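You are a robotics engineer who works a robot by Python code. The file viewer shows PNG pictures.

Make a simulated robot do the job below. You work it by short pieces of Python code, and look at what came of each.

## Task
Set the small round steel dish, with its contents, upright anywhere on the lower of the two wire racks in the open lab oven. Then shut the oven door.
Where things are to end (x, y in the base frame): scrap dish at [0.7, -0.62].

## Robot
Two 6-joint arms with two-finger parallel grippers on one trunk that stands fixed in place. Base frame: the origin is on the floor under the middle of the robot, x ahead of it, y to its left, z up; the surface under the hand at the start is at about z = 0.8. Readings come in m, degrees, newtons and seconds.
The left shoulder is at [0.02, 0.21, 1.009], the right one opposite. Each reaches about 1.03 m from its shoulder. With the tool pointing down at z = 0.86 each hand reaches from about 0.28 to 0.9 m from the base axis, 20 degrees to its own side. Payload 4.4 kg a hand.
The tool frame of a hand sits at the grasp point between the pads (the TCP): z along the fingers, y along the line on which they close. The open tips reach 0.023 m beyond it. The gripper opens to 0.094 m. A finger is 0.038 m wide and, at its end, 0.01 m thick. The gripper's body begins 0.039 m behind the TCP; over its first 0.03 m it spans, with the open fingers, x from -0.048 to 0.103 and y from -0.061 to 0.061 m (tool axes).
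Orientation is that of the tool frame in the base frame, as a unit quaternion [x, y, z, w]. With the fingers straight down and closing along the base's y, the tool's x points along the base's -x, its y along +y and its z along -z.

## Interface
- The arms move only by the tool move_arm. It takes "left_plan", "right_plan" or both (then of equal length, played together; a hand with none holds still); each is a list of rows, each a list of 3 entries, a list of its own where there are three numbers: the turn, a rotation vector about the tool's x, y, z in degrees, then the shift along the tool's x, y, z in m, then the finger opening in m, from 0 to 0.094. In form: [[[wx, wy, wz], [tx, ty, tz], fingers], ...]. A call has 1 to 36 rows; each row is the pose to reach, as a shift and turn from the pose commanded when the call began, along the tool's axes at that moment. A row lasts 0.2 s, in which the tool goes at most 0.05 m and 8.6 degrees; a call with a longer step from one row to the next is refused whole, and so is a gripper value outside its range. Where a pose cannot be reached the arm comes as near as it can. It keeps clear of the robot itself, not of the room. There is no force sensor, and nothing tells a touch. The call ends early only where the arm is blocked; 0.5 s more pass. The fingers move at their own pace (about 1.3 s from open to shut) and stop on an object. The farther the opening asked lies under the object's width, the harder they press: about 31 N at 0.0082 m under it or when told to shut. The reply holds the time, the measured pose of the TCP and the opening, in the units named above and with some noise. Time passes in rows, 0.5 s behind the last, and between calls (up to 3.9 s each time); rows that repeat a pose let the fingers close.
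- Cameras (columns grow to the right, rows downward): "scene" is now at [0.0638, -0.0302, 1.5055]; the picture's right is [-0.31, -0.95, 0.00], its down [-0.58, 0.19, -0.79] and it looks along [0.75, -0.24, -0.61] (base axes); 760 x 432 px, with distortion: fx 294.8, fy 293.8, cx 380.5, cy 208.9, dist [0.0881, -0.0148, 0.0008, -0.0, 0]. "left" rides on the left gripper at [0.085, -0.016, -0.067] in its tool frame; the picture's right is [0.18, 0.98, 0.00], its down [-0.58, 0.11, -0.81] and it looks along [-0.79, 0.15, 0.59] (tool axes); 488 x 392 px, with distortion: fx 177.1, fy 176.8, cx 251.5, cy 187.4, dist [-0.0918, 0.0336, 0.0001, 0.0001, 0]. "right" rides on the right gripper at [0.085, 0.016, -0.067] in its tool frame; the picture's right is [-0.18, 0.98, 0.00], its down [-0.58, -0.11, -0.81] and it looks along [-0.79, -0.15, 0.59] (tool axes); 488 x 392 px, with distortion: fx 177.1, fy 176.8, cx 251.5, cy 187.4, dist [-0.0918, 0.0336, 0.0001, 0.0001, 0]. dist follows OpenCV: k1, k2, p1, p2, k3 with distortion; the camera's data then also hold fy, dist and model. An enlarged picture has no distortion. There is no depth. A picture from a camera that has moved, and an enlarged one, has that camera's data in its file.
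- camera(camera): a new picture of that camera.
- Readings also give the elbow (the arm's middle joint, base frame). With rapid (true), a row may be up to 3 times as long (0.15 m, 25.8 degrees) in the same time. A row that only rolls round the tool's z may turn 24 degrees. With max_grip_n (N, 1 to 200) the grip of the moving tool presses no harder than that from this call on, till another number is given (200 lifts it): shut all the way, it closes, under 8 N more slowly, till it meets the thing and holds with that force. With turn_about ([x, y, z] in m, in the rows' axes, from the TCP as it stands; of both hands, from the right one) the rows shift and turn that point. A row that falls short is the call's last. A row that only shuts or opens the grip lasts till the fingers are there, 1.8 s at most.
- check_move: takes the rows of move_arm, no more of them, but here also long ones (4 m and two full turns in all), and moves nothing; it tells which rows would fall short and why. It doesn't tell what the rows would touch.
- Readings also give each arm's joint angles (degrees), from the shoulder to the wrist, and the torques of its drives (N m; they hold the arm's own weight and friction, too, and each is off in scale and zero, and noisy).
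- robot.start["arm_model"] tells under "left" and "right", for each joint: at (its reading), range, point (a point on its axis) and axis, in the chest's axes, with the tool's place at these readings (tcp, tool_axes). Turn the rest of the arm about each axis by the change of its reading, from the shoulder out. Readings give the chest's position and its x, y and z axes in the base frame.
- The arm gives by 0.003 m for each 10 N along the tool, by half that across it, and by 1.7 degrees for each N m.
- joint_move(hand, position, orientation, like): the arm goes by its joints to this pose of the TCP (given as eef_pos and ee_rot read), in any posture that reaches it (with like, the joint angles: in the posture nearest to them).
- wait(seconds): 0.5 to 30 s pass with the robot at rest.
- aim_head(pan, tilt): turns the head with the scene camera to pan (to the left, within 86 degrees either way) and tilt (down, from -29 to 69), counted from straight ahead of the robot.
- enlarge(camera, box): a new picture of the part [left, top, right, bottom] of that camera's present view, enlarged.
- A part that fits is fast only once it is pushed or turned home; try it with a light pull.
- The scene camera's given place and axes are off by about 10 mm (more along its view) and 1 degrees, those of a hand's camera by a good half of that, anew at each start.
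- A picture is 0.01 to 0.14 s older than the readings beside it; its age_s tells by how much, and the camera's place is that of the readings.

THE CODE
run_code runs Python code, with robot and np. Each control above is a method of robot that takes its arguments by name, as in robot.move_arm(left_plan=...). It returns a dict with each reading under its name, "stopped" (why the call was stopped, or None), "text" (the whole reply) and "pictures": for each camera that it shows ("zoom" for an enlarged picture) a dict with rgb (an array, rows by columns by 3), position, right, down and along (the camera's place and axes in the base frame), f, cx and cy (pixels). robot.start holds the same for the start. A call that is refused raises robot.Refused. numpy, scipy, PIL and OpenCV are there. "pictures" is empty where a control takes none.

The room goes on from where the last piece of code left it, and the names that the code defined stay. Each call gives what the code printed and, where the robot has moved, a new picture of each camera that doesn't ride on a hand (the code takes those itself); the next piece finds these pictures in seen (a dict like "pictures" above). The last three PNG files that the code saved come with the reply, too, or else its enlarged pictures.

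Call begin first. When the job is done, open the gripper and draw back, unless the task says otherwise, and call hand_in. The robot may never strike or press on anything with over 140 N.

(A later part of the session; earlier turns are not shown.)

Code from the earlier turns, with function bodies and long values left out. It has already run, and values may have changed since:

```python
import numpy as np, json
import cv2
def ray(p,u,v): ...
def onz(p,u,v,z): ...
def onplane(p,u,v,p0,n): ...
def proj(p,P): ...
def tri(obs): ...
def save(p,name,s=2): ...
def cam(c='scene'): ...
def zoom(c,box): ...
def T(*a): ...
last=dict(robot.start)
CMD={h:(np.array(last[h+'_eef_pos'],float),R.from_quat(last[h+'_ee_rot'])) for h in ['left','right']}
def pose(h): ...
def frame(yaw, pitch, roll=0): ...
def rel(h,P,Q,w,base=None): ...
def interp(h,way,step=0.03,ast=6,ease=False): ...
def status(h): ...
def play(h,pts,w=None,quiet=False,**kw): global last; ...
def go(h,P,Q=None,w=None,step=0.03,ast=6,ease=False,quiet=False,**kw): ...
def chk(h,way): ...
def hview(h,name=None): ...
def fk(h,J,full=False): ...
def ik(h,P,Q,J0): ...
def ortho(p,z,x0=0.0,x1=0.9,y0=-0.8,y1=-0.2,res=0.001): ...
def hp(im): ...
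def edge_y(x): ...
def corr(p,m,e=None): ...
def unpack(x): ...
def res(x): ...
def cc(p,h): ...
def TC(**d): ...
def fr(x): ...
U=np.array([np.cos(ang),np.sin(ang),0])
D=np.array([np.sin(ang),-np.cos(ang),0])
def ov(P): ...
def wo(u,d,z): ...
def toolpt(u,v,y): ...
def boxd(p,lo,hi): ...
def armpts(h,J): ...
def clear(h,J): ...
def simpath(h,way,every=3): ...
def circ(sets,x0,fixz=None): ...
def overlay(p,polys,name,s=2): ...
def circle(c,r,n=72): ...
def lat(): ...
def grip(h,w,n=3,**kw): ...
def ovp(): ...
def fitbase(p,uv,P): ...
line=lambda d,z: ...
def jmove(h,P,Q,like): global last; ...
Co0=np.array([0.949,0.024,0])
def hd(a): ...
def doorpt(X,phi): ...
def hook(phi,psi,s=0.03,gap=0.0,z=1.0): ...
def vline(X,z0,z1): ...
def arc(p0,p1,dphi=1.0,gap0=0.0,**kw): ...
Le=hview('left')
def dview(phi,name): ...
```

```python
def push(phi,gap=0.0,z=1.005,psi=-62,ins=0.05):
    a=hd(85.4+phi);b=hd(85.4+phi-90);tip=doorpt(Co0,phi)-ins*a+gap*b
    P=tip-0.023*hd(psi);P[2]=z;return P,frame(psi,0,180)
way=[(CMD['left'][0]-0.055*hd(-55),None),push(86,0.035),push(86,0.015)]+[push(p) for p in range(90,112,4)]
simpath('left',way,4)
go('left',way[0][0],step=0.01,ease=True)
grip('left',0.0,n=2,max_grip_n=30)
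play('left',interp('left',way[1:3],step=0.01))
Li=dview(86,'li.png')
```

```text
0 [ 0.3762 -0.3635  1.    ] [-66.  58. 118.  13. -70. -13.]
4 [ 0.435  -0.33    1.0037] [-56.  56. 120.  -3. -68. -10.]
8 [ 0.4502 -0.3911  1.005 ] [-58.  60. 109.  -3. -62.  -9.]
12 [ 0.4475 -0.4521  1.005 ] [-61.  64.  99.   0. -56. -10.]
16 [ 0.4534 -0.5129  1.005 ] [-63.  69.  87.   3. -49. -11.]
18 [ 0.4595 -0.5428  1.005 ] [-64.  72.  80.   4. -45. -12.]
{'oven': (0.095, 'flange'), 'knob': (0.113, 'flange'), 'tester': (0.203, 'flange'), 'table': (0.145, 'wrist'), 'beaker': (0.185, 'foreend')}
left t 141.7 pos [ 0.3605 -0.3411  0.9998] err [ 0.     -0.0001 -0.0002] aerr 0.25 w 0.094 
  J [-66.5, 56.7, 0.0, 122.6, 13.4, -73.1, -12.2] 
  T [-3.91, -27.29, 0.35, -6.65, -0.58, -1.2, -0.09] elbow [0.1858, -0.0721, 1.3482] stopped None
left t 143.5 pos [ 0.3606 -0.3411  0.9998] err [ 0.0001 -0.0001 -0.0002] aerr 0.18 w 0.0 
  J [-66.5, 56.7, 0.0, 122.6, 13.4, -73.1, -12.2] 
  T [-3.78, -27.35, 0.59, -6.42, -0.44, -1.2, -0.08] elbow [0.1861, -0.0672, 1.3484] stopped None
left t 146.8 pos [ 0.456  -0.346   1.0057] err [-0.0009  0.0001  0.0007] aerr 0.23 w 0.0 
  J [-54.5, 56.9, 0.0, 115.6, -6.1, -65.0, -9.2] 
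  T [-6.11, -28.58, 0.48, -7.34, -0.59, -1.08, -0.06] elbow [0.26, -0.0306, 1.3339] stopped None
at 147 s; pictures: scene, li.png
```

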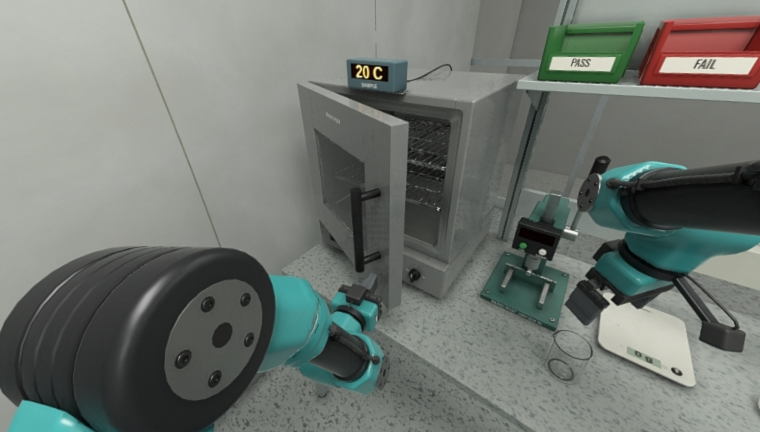

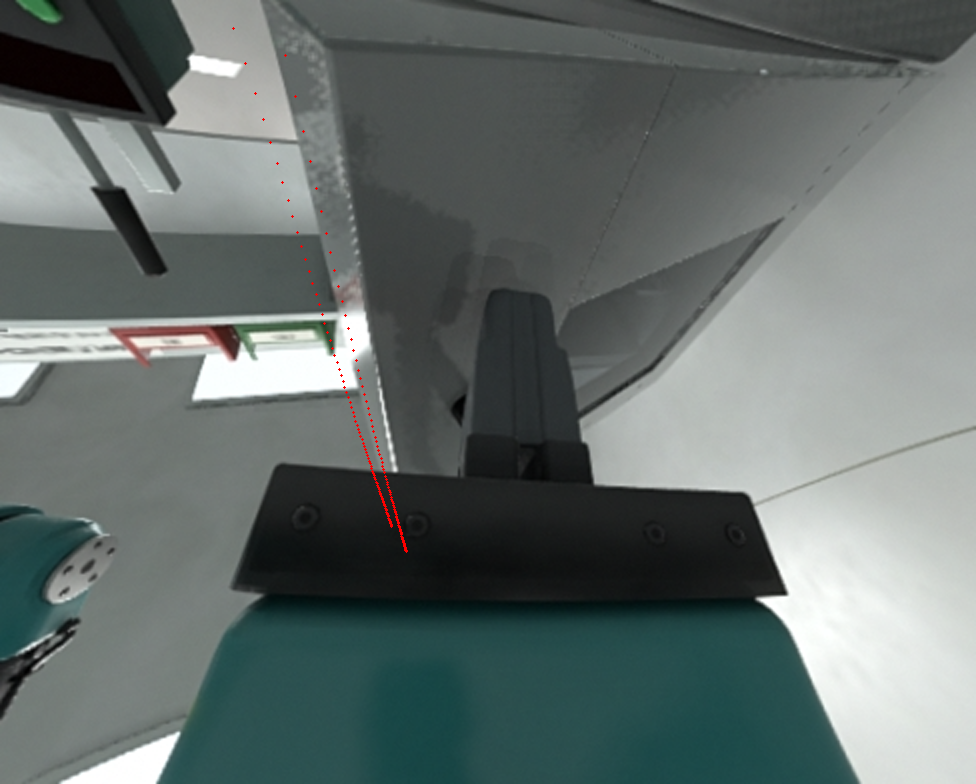

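```python
go('left',*push(86,0.012,z=0.99),step=0.006)
n=34;v=np.minimum(1,np.minimum(np.arange(1,n+1),np.arange(n,0,-1))/7);ts=np.cumsum(v)/v.sum()
play('left',[push(86+18*t,0.012*max(0,1-t*6),z=0.99) for t in ts])
print(ov(pose('left')[0]+pose('left')[1].apply([0,0,0.023])))
Lj=dview(104,'lj.png');Z=zoom('scene',[340,60,480,310]);save(Z,'z.png',2)
Z=zoom('right',[230,110,400,240]);save(Z,'z2.png',1.5)
```

```text
left t 147.6 pos [ 0.4562 -0.3501  0.9898] err [-0.0002 -0.0011 -0.0002] aerr 0.27 w 0.0 
  J [-54.4, 58.8, 0.0, 115.1, -6.1, -66.5, -9.4] 
  T [-6.19, -30.18, 0.19, -7.42, -0.51, -1.26, -0.06] elbow [0.2662, -0.0422, 1.3204] stopped None
left t 154.7 pos [ 0.4517 -0.498   0.9896] err [ 0.0005 -0.0002 -0.0004] aerr 0.36 w 0.0 
  J [-62.3, 69.3, 0.0, 90.7, 2.4, -52.4, -10.9] 
  T [-5.13, -34.56, 0.16, -9.77, -0.88, -1.19, -0.1] elbow [0.2296, -0.1248, 1.2619] stopped None
[-0.1978 -0.1003  0.9896]
at 155 s; pictures: scene, lj.png, z.png, z2.png
```

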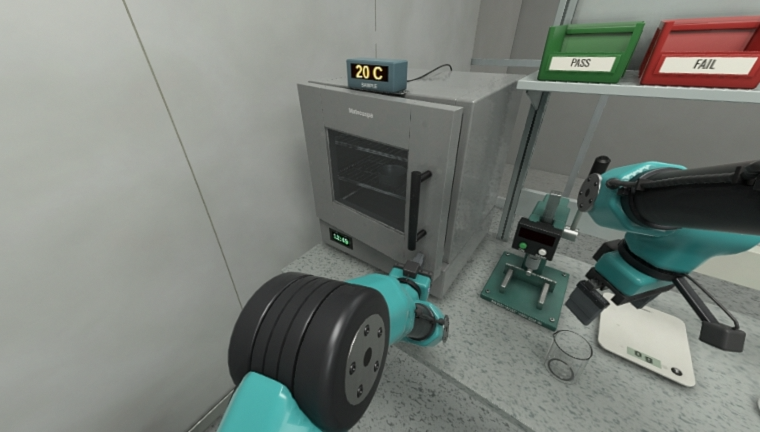

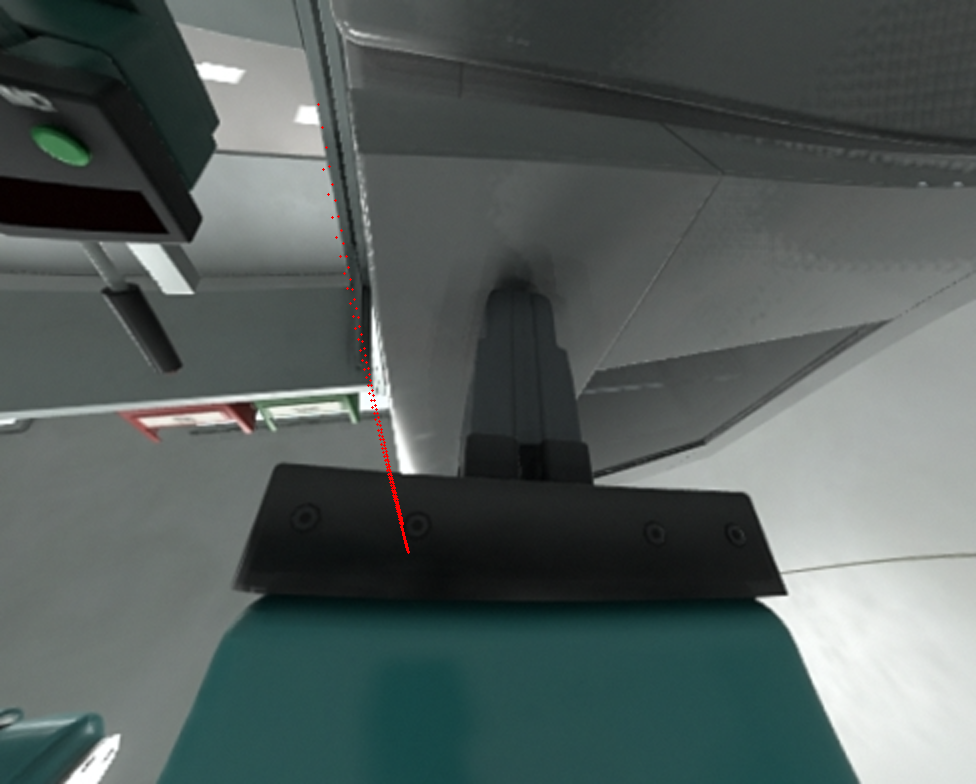

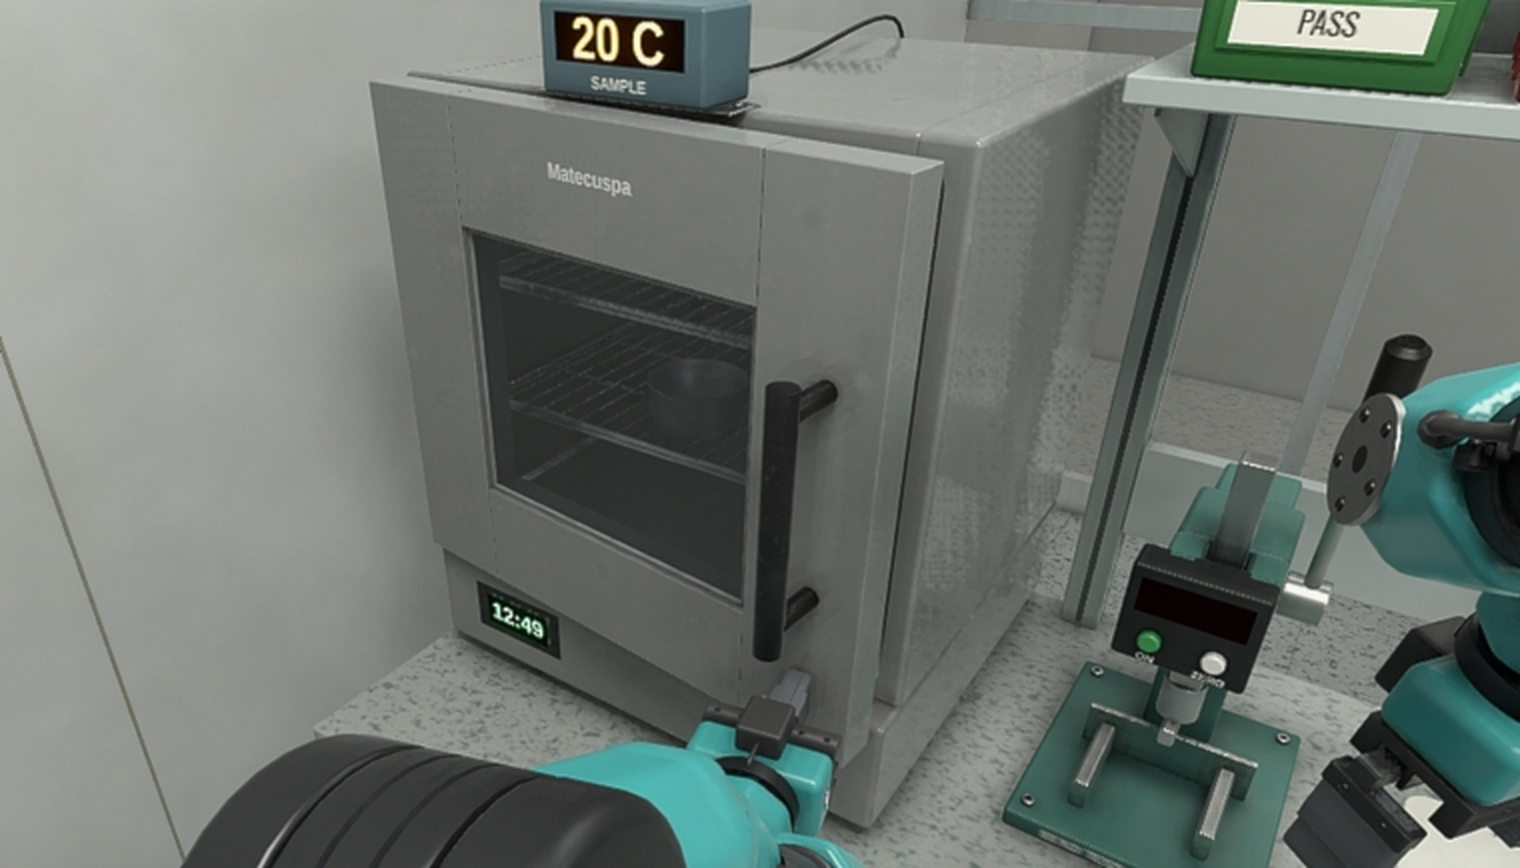

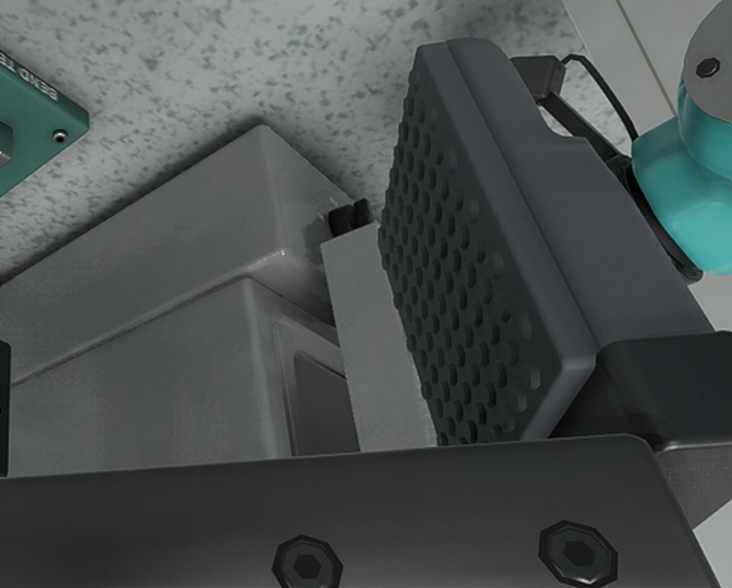

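```python
def jac(h,J):
    J=np.array(J,float);p0=fk(h,J)[0];o=[]
    for i in range(7):
        K=J.copy();K[i]+=0.01;o.append((fk(h,K)[0]-p0)/np.radians(0.01))
    return np.array(o)
def tipov(): P,Q=pose('left');return ov(P+Q.apply([0,0,0.023]))
T0=np.array(last['left_joint torques']);Qp=CMD['left'][1]
def force():
    Jm=jac('left',last['left_joint angles']);dT=np.array(last['left_joint torques'])-T0
    F=np.linalg.lstsq(Jm,dT,rcond=None)[0];return np.array([F@U,F@D,F[2]])
def tipgo(d,u=-0.197,step=0.002): return go('left',wo(u,d,0.99)-0.023*hd(-62),Qp,step=step,quiet=True)
for d in [-0.09,-0.08,-0.073,-0.069,-0.065,-0.062,-0.059,-0.056]:
    tipgo(d);F=force();print(d,tipov(),np.round(F,1),last['left_joint torques'])
    if F[1]>12 or d-tipov()[1]>0.004: break
Z=zoom('scene',[340,60,480,310]);save(Z,'z.png',2)
Z=zoom('right',[230,110,400,240]);save(Z,'z2.png',1.5)
```

```text
-0.09 [-0.1963 -0.089   0.9907] [-0.5 -0.4  0.6] [-5.49, -35.0, 0.16, -9.89, -0.82, -1.12, -0.12]
-0.08 [-0.1967 -0.0804  0.9904] [-0.7 -1.5  0.9] [-5.43, -35.28, 0.21, -9.71, -0.91, -1.07, -0.06]
-0.073 [-0.1959 -0.0715  0.9897] [-0.3 -1.1  1.3] [-5.34, -35.68, 0.19, -10.05, -0.94, -1.13, -0.03]
-0.069 [-0.1986 -0.0672  0.9916] [-0.9 -1.8  1.7] [-5.69, -36.03, 0.49, -10.07, -0.78, -1.08, -0.15]
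-0.065 [-0.1971 -0.0639  0.9895] [-1.1 -2.3  1.9] [-5.76, -36.14, 0.27, -10.01, -0.79, -1.2, -0.15]
-0.062 [-0.1964 -0.0629  0.9895] [-0.4 -1.2  1.8] [-5.43, -36.17, 0.55, -10.29, -0.87, -1.07, -0.12]
-0.059 [-0.1969 -0.0584  0.9886] [-2.6 -3.   2.9] [-6.96, -36.78, 0.24, -10.16, -0.79, -1.21, -0.1]
-0.056 [-0.1984 -0.0561  0.9897] [ 0.7 -1.7  3.8] [-4.8, -38.03, 0.47, -11.16, -1.0, -1.32, -0.03]
at 163 s; pictures: scene, z.png, z2.png
```

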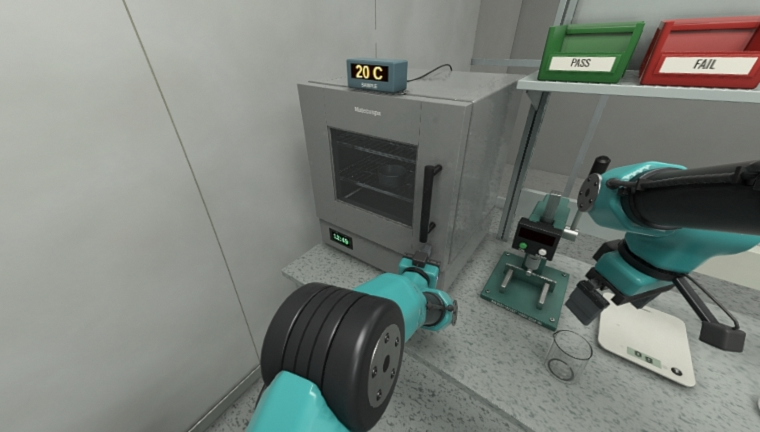

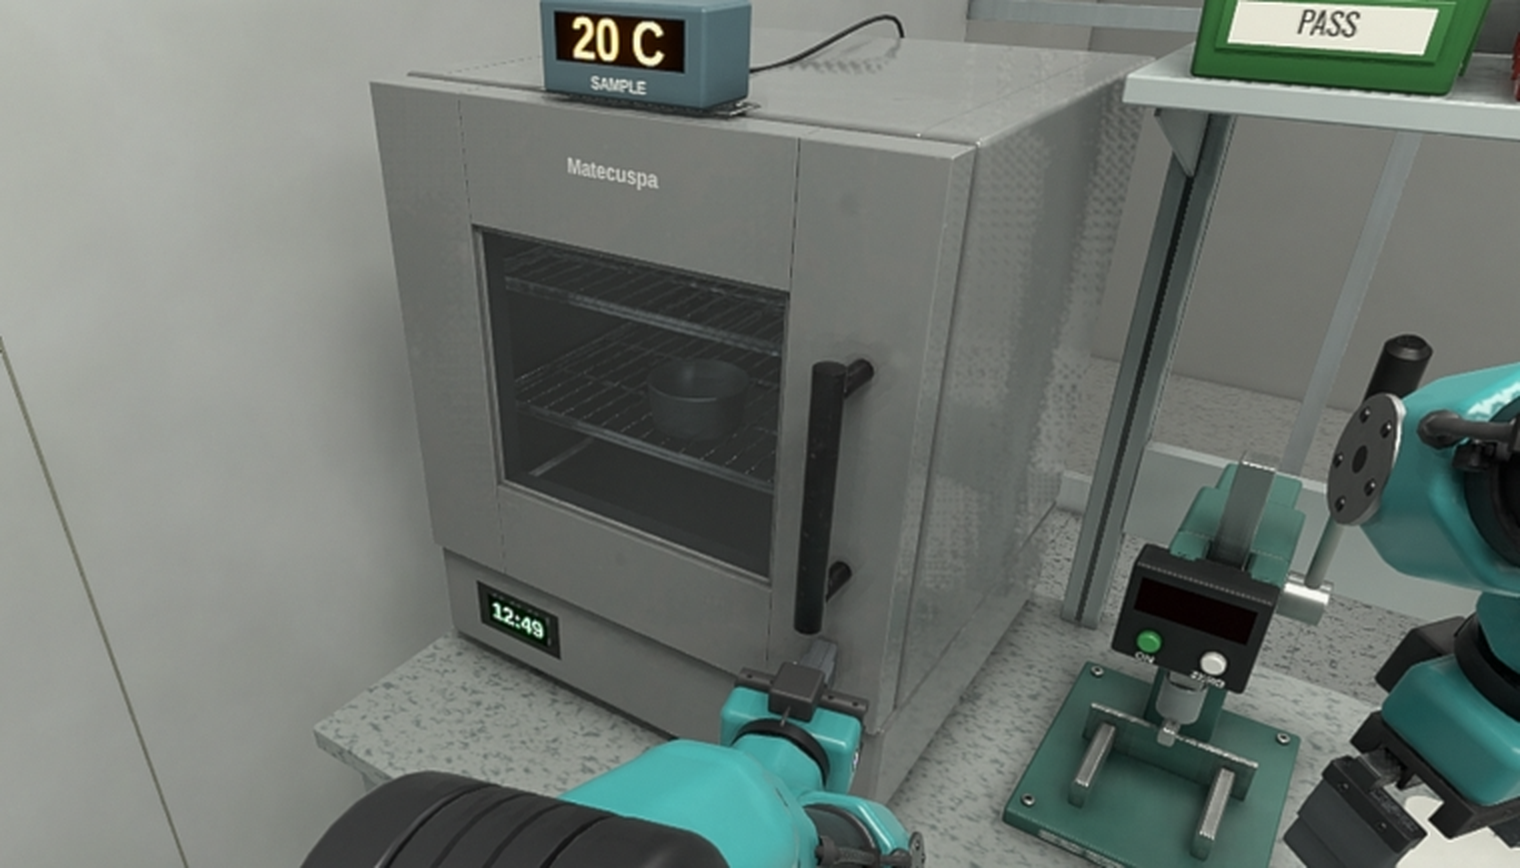

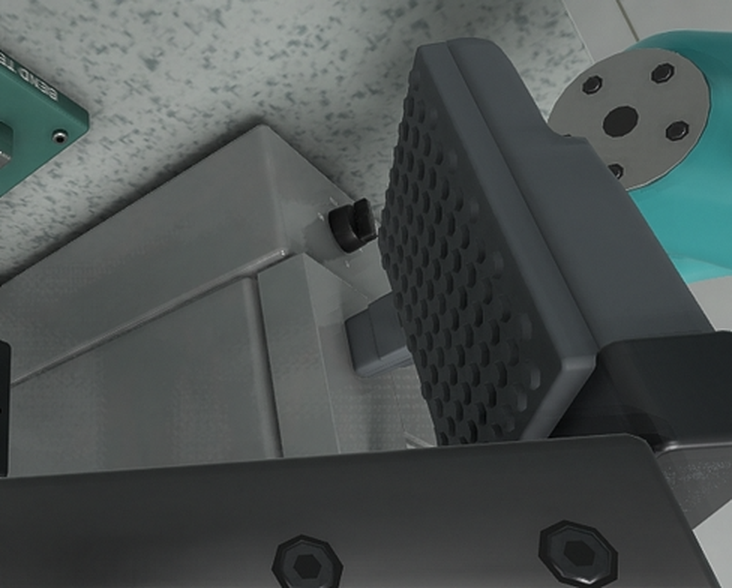

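```python
T0=np.array([-5.5,-36.6,0.3,-10.3,-0.85,-1.15,-0.1])
for d in [-0.054,-0.052,-0.050,-0.048,-0.046,-0.044]:
    tipgo(d);F=force();print(d,tipov(),np.round(F,1),last['left_joint torques'])
    if np.linalg.norm(F)>12 or d-tipov()[1]>0.004: break
Z=zoom('right',[280,150,360,230]);save(Z,'z2.png',2);ZC1=Z
```

```text
-0.054 [-0.1982 -0.056   0.99  ] [ 1.3  8.9 -1. ] [-6.29, -35.68, -0.01, -12.01, -1.06, -1.16, -0.06]
-0.052 [-0.1983 -0.056   0.99  ] [ 2.9 15.5  0.4] [-6.66, -37.07, 0.26, -14.32, -1.62, -1.35, -0.01]
at 164 s; pictures: scene, z2.png
```

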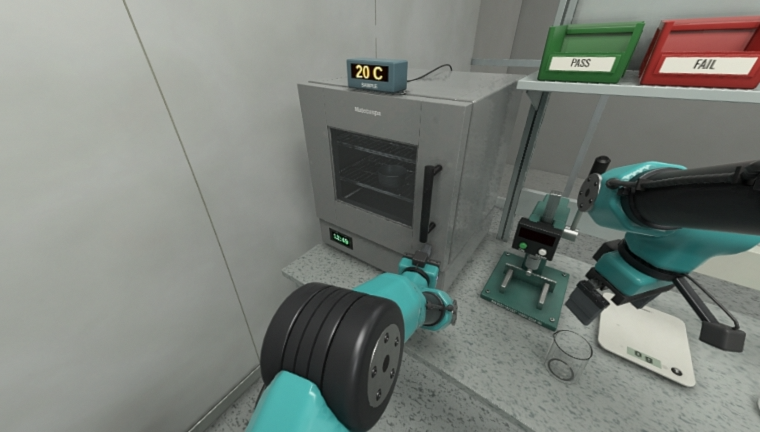

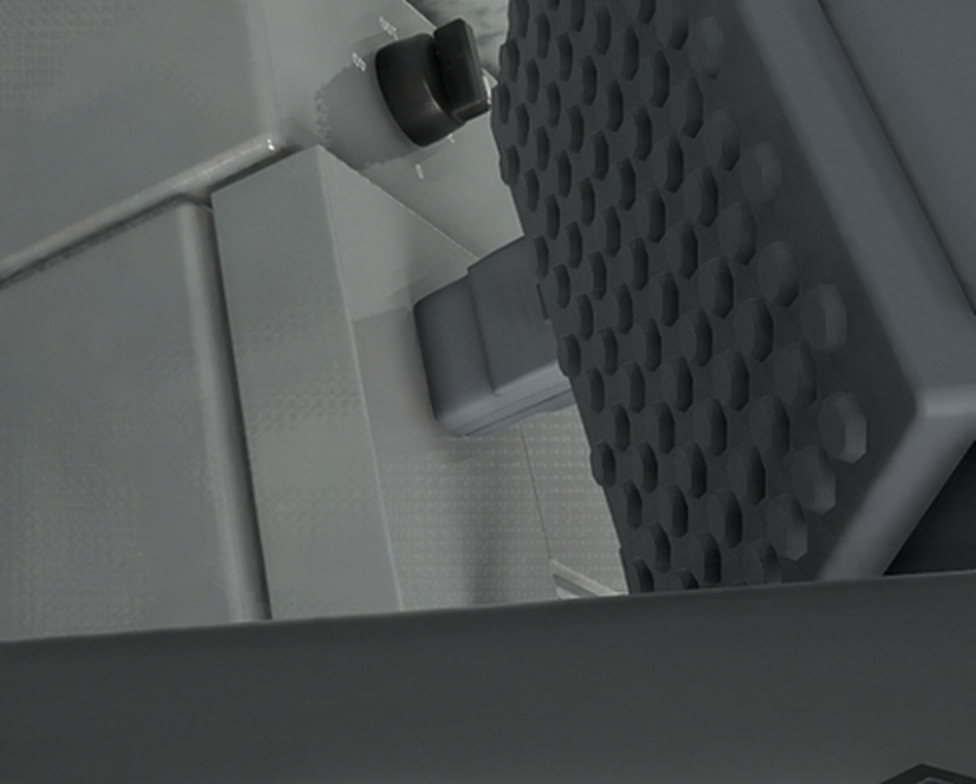

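```python
ZA=zoom('scene',[290,60,490,130])
tipgo(-0.065);tipgo(-0.12,step=0.01)
robot.wait(seconds=3)
ZC2=zoom('right',[280,150,360,230]);save(ZC2,'z2.png',2)
ZB=zoom('scene',[290,60,490,130]);save(ZB,'z.png',2)
a=cv2.cvtColor(ZC1['rgb'],cv2.COLOR_RGB2GRAY).astype('f4')[60:200,80:175];b=cv2.cvtColor(ZC2['rgb'],cv2.COLOR_RGB2GRAY).astype('f4')[60:200,80:175]
for row in [60,100]: print(np.round(a[row:row+5].mean(0)[15:50]));print(np.round(b[row:row+5].mean(0)[15:50]))
```

```text
[129. 128. 119. 113. 108. 100.  92.  86.  81.  76.  68.  62.  56.  68.
  96. 107. 105. 105. 105. 105. 106. 107. 108. 108. 108. 108. 109. 109.
 109. 109. 109. 110. 109. 109. 109.]
[114. 112. 108. 101.  95.  89.  82.  78.  73.  68.  61.  55.  50.  53.
  78.  94.  93.  92.  93.  94.  94.  95.  95.  96.  96.  96.  97.  96.
  97.  97.  96.  97.  97.  97.  97.]
[110. 114. 118. 122. 123. 122. 122. 119. 115. 110. 102.  91.  85.  80.
  75.  67.  58.  54.  52.  67.  96. 102. 100. 101. 102. 103. 104. 105.
 107. 106. 105. 106. 105. 106. 108.]
[ 96. 100. 105. 108. 109. 108. 109. 106. 102.  98.  92.  84.  77.  71.
  67.  62.  55.  50.  46.  53.  80.  91.  89.  89.  90.  92.  92.  92.
  94.  93.  93.  93.  93.  95.  95.]
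at 170 s; pictures: scene, z2.png, z.png
```

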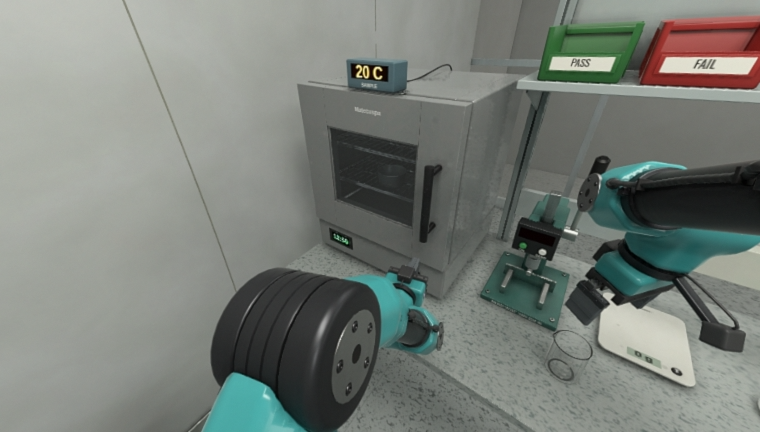

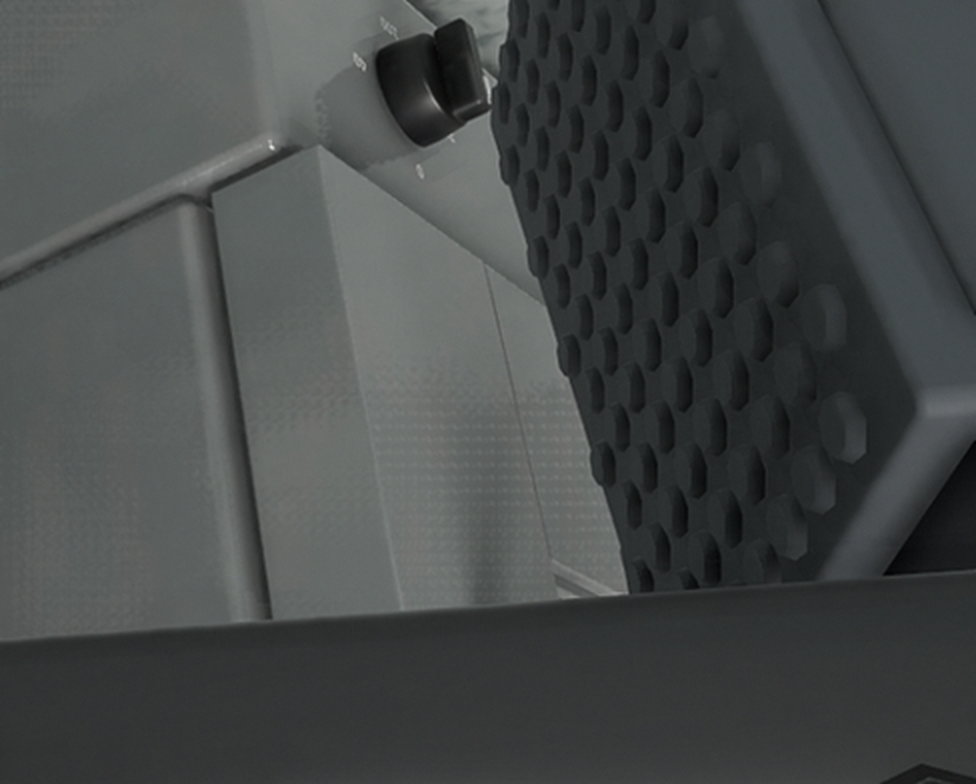

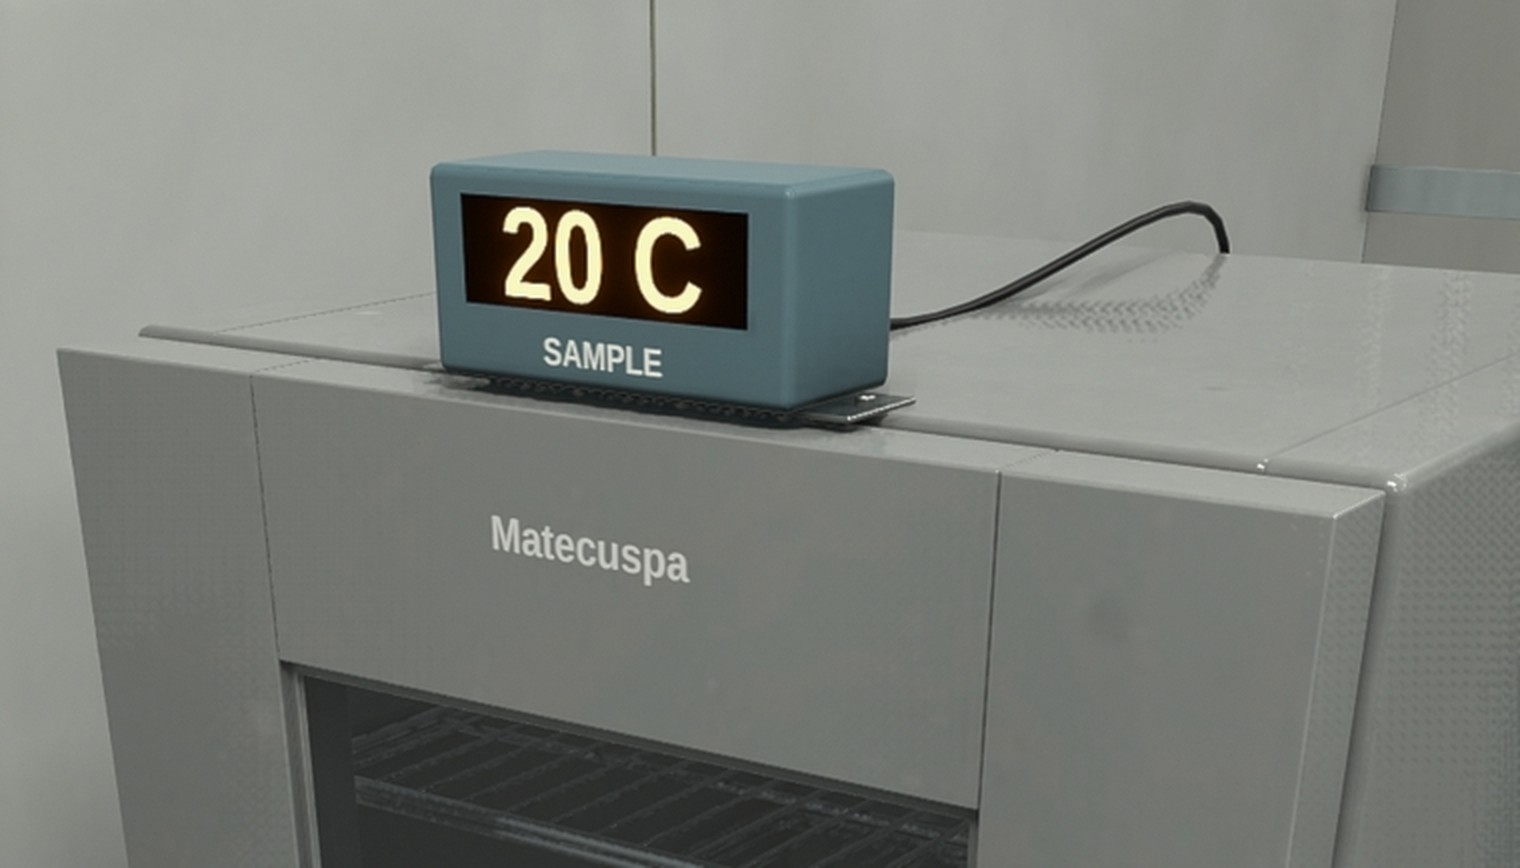

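```python
way=[(np.array([0.42,-0.33,1.02]),Qp),(np.array([0.50,-0.05,1.08]),frame(-45,15,180)),(np.array([0.55,0.10,1.12]),frame(-35,25,180))]
simpath('left',way,5)
go('left',*way[0]);play('left',interp('left',way[1:]),w=0.094)
robot.wait(seconds=2)
Z=zoom('scene',[320,120,440,230]);overlay(cc(Z,'scene'),[circle([0.7,-0.62,1.1365],0.045,24)],'z.png')
Z=zoom('scene',[270,200,600,400]);save(Z,'z2.png',2)
print(last['left_width'],last['right_width'])
```

```text
0 [ 0.4427 -0.4539  0.995 ] [-61.  65. 100.   1. -57. -10.]
5 [ 0.42 -0.33  1.02] [-57.  54. 121.  -3. -67.  -9.]
10 [ 0.46 -0.19  1.05] [-48.  40. 133.  -3. -59. -12.]
15 [ 0.5  -0.05  1.08] [-36.  26. 137.  -4. -45. -15.]
20 [0.5417 0.075  1.1133] [-24.  15. 133.  -7. -25. -15.]
21 [0.55 0.1  1.12] [-21.  14. 132.  -8. -21. -15.]
{'oven': (0.185, 'flange'), 'knob': (0.178, 'flange'), 'tester': (0.29, 'flange'), 'table': (0.154, 'flange'), 'beaker': (0.243, 'foreend')}
left t 171.5 pos [ 0.4209 -0.3292  1.02  ] err [0.0009 0.0008 0.    ] aerr 0.34 w 0.0 
  J [-57.3, 53.6, 0.0, 121.5, -3.1, -67.5, -9.8] 
  T [-5.57, -26.83, 0.41, -7.59, -0.49, -1.21, -0.05] elbow [0.2379, -0.0235, 1.3554] stopped None
left t 175.1 pos [0.5543 0.0995 1.1215] err [ 0.0043 -0.0005  0.0015] aerr 0.23 w 0.0935 
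  J [-21.0, 13.8, 0.0, 131.7, -9.5, -20.6, -13.4] 
  T [-6.1, -14.22, 0.24, -10.09, -0.78, -1.1, -0.15] elbow [0.1602, 0.3106, 1.4448] stopped None
0.0935 0.0942
at 177 s; pictures: scene, z.png, z2.png
```

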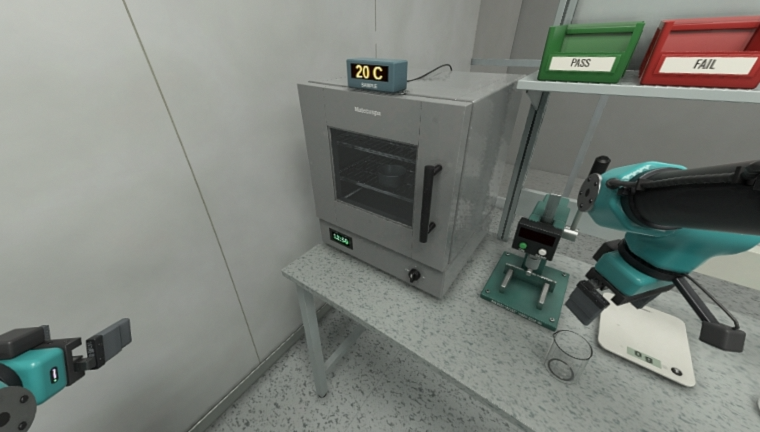

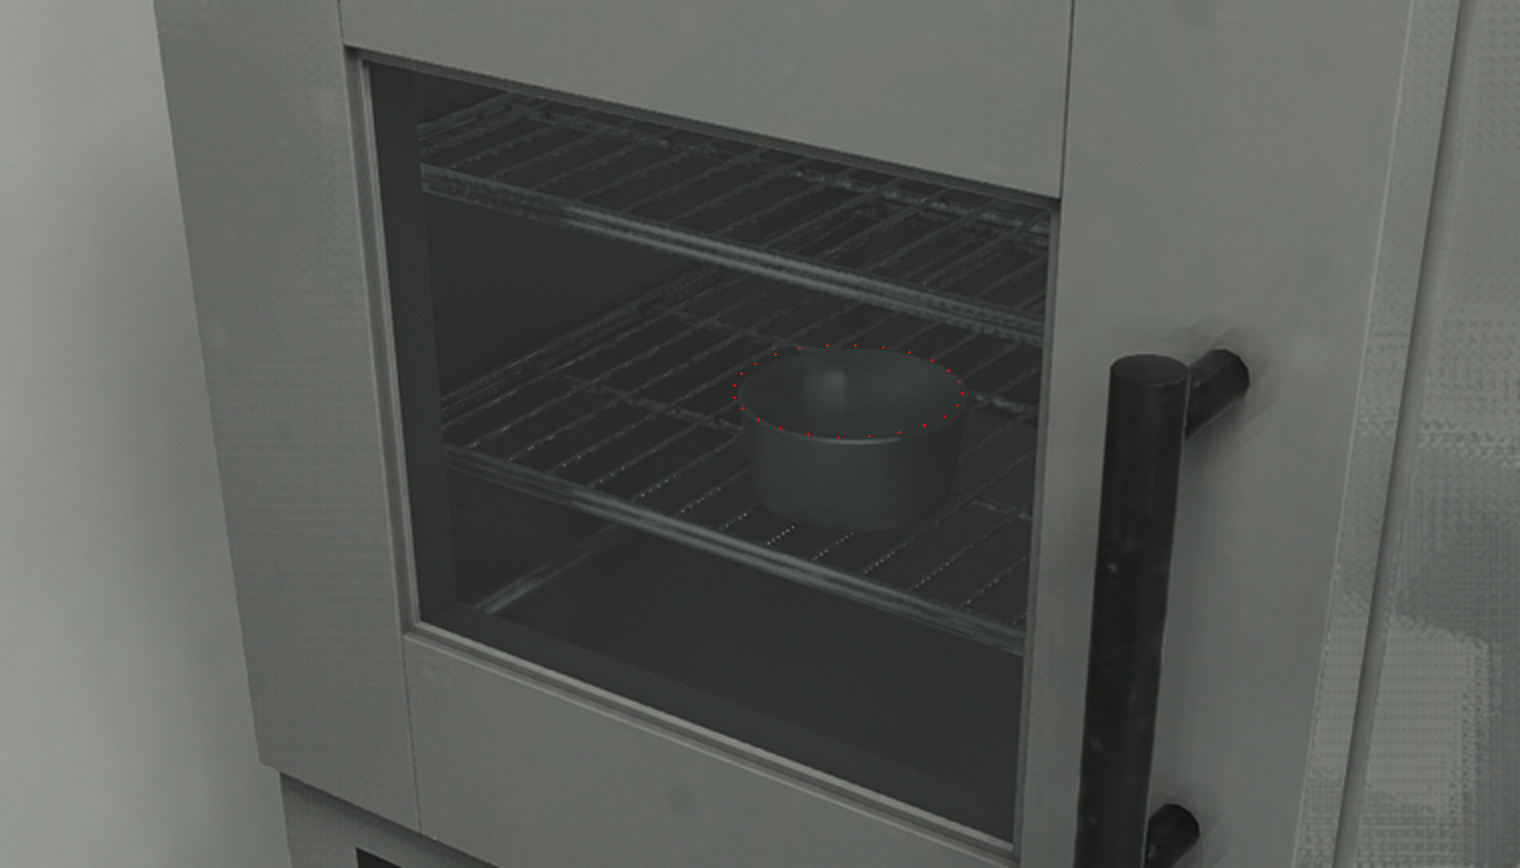

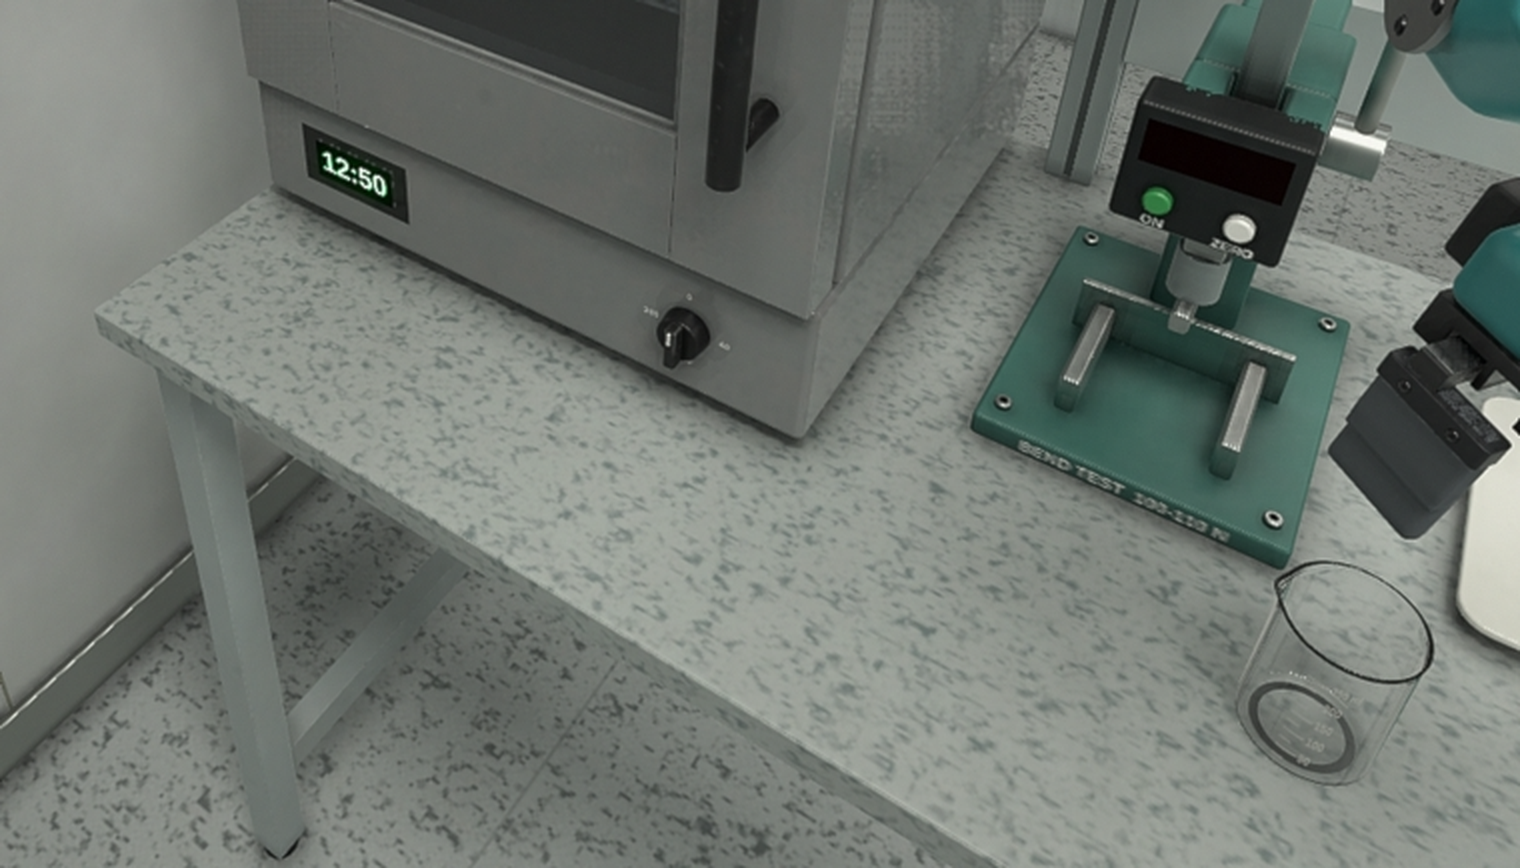

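Request:
hand_in()

```text
Handed in.
```

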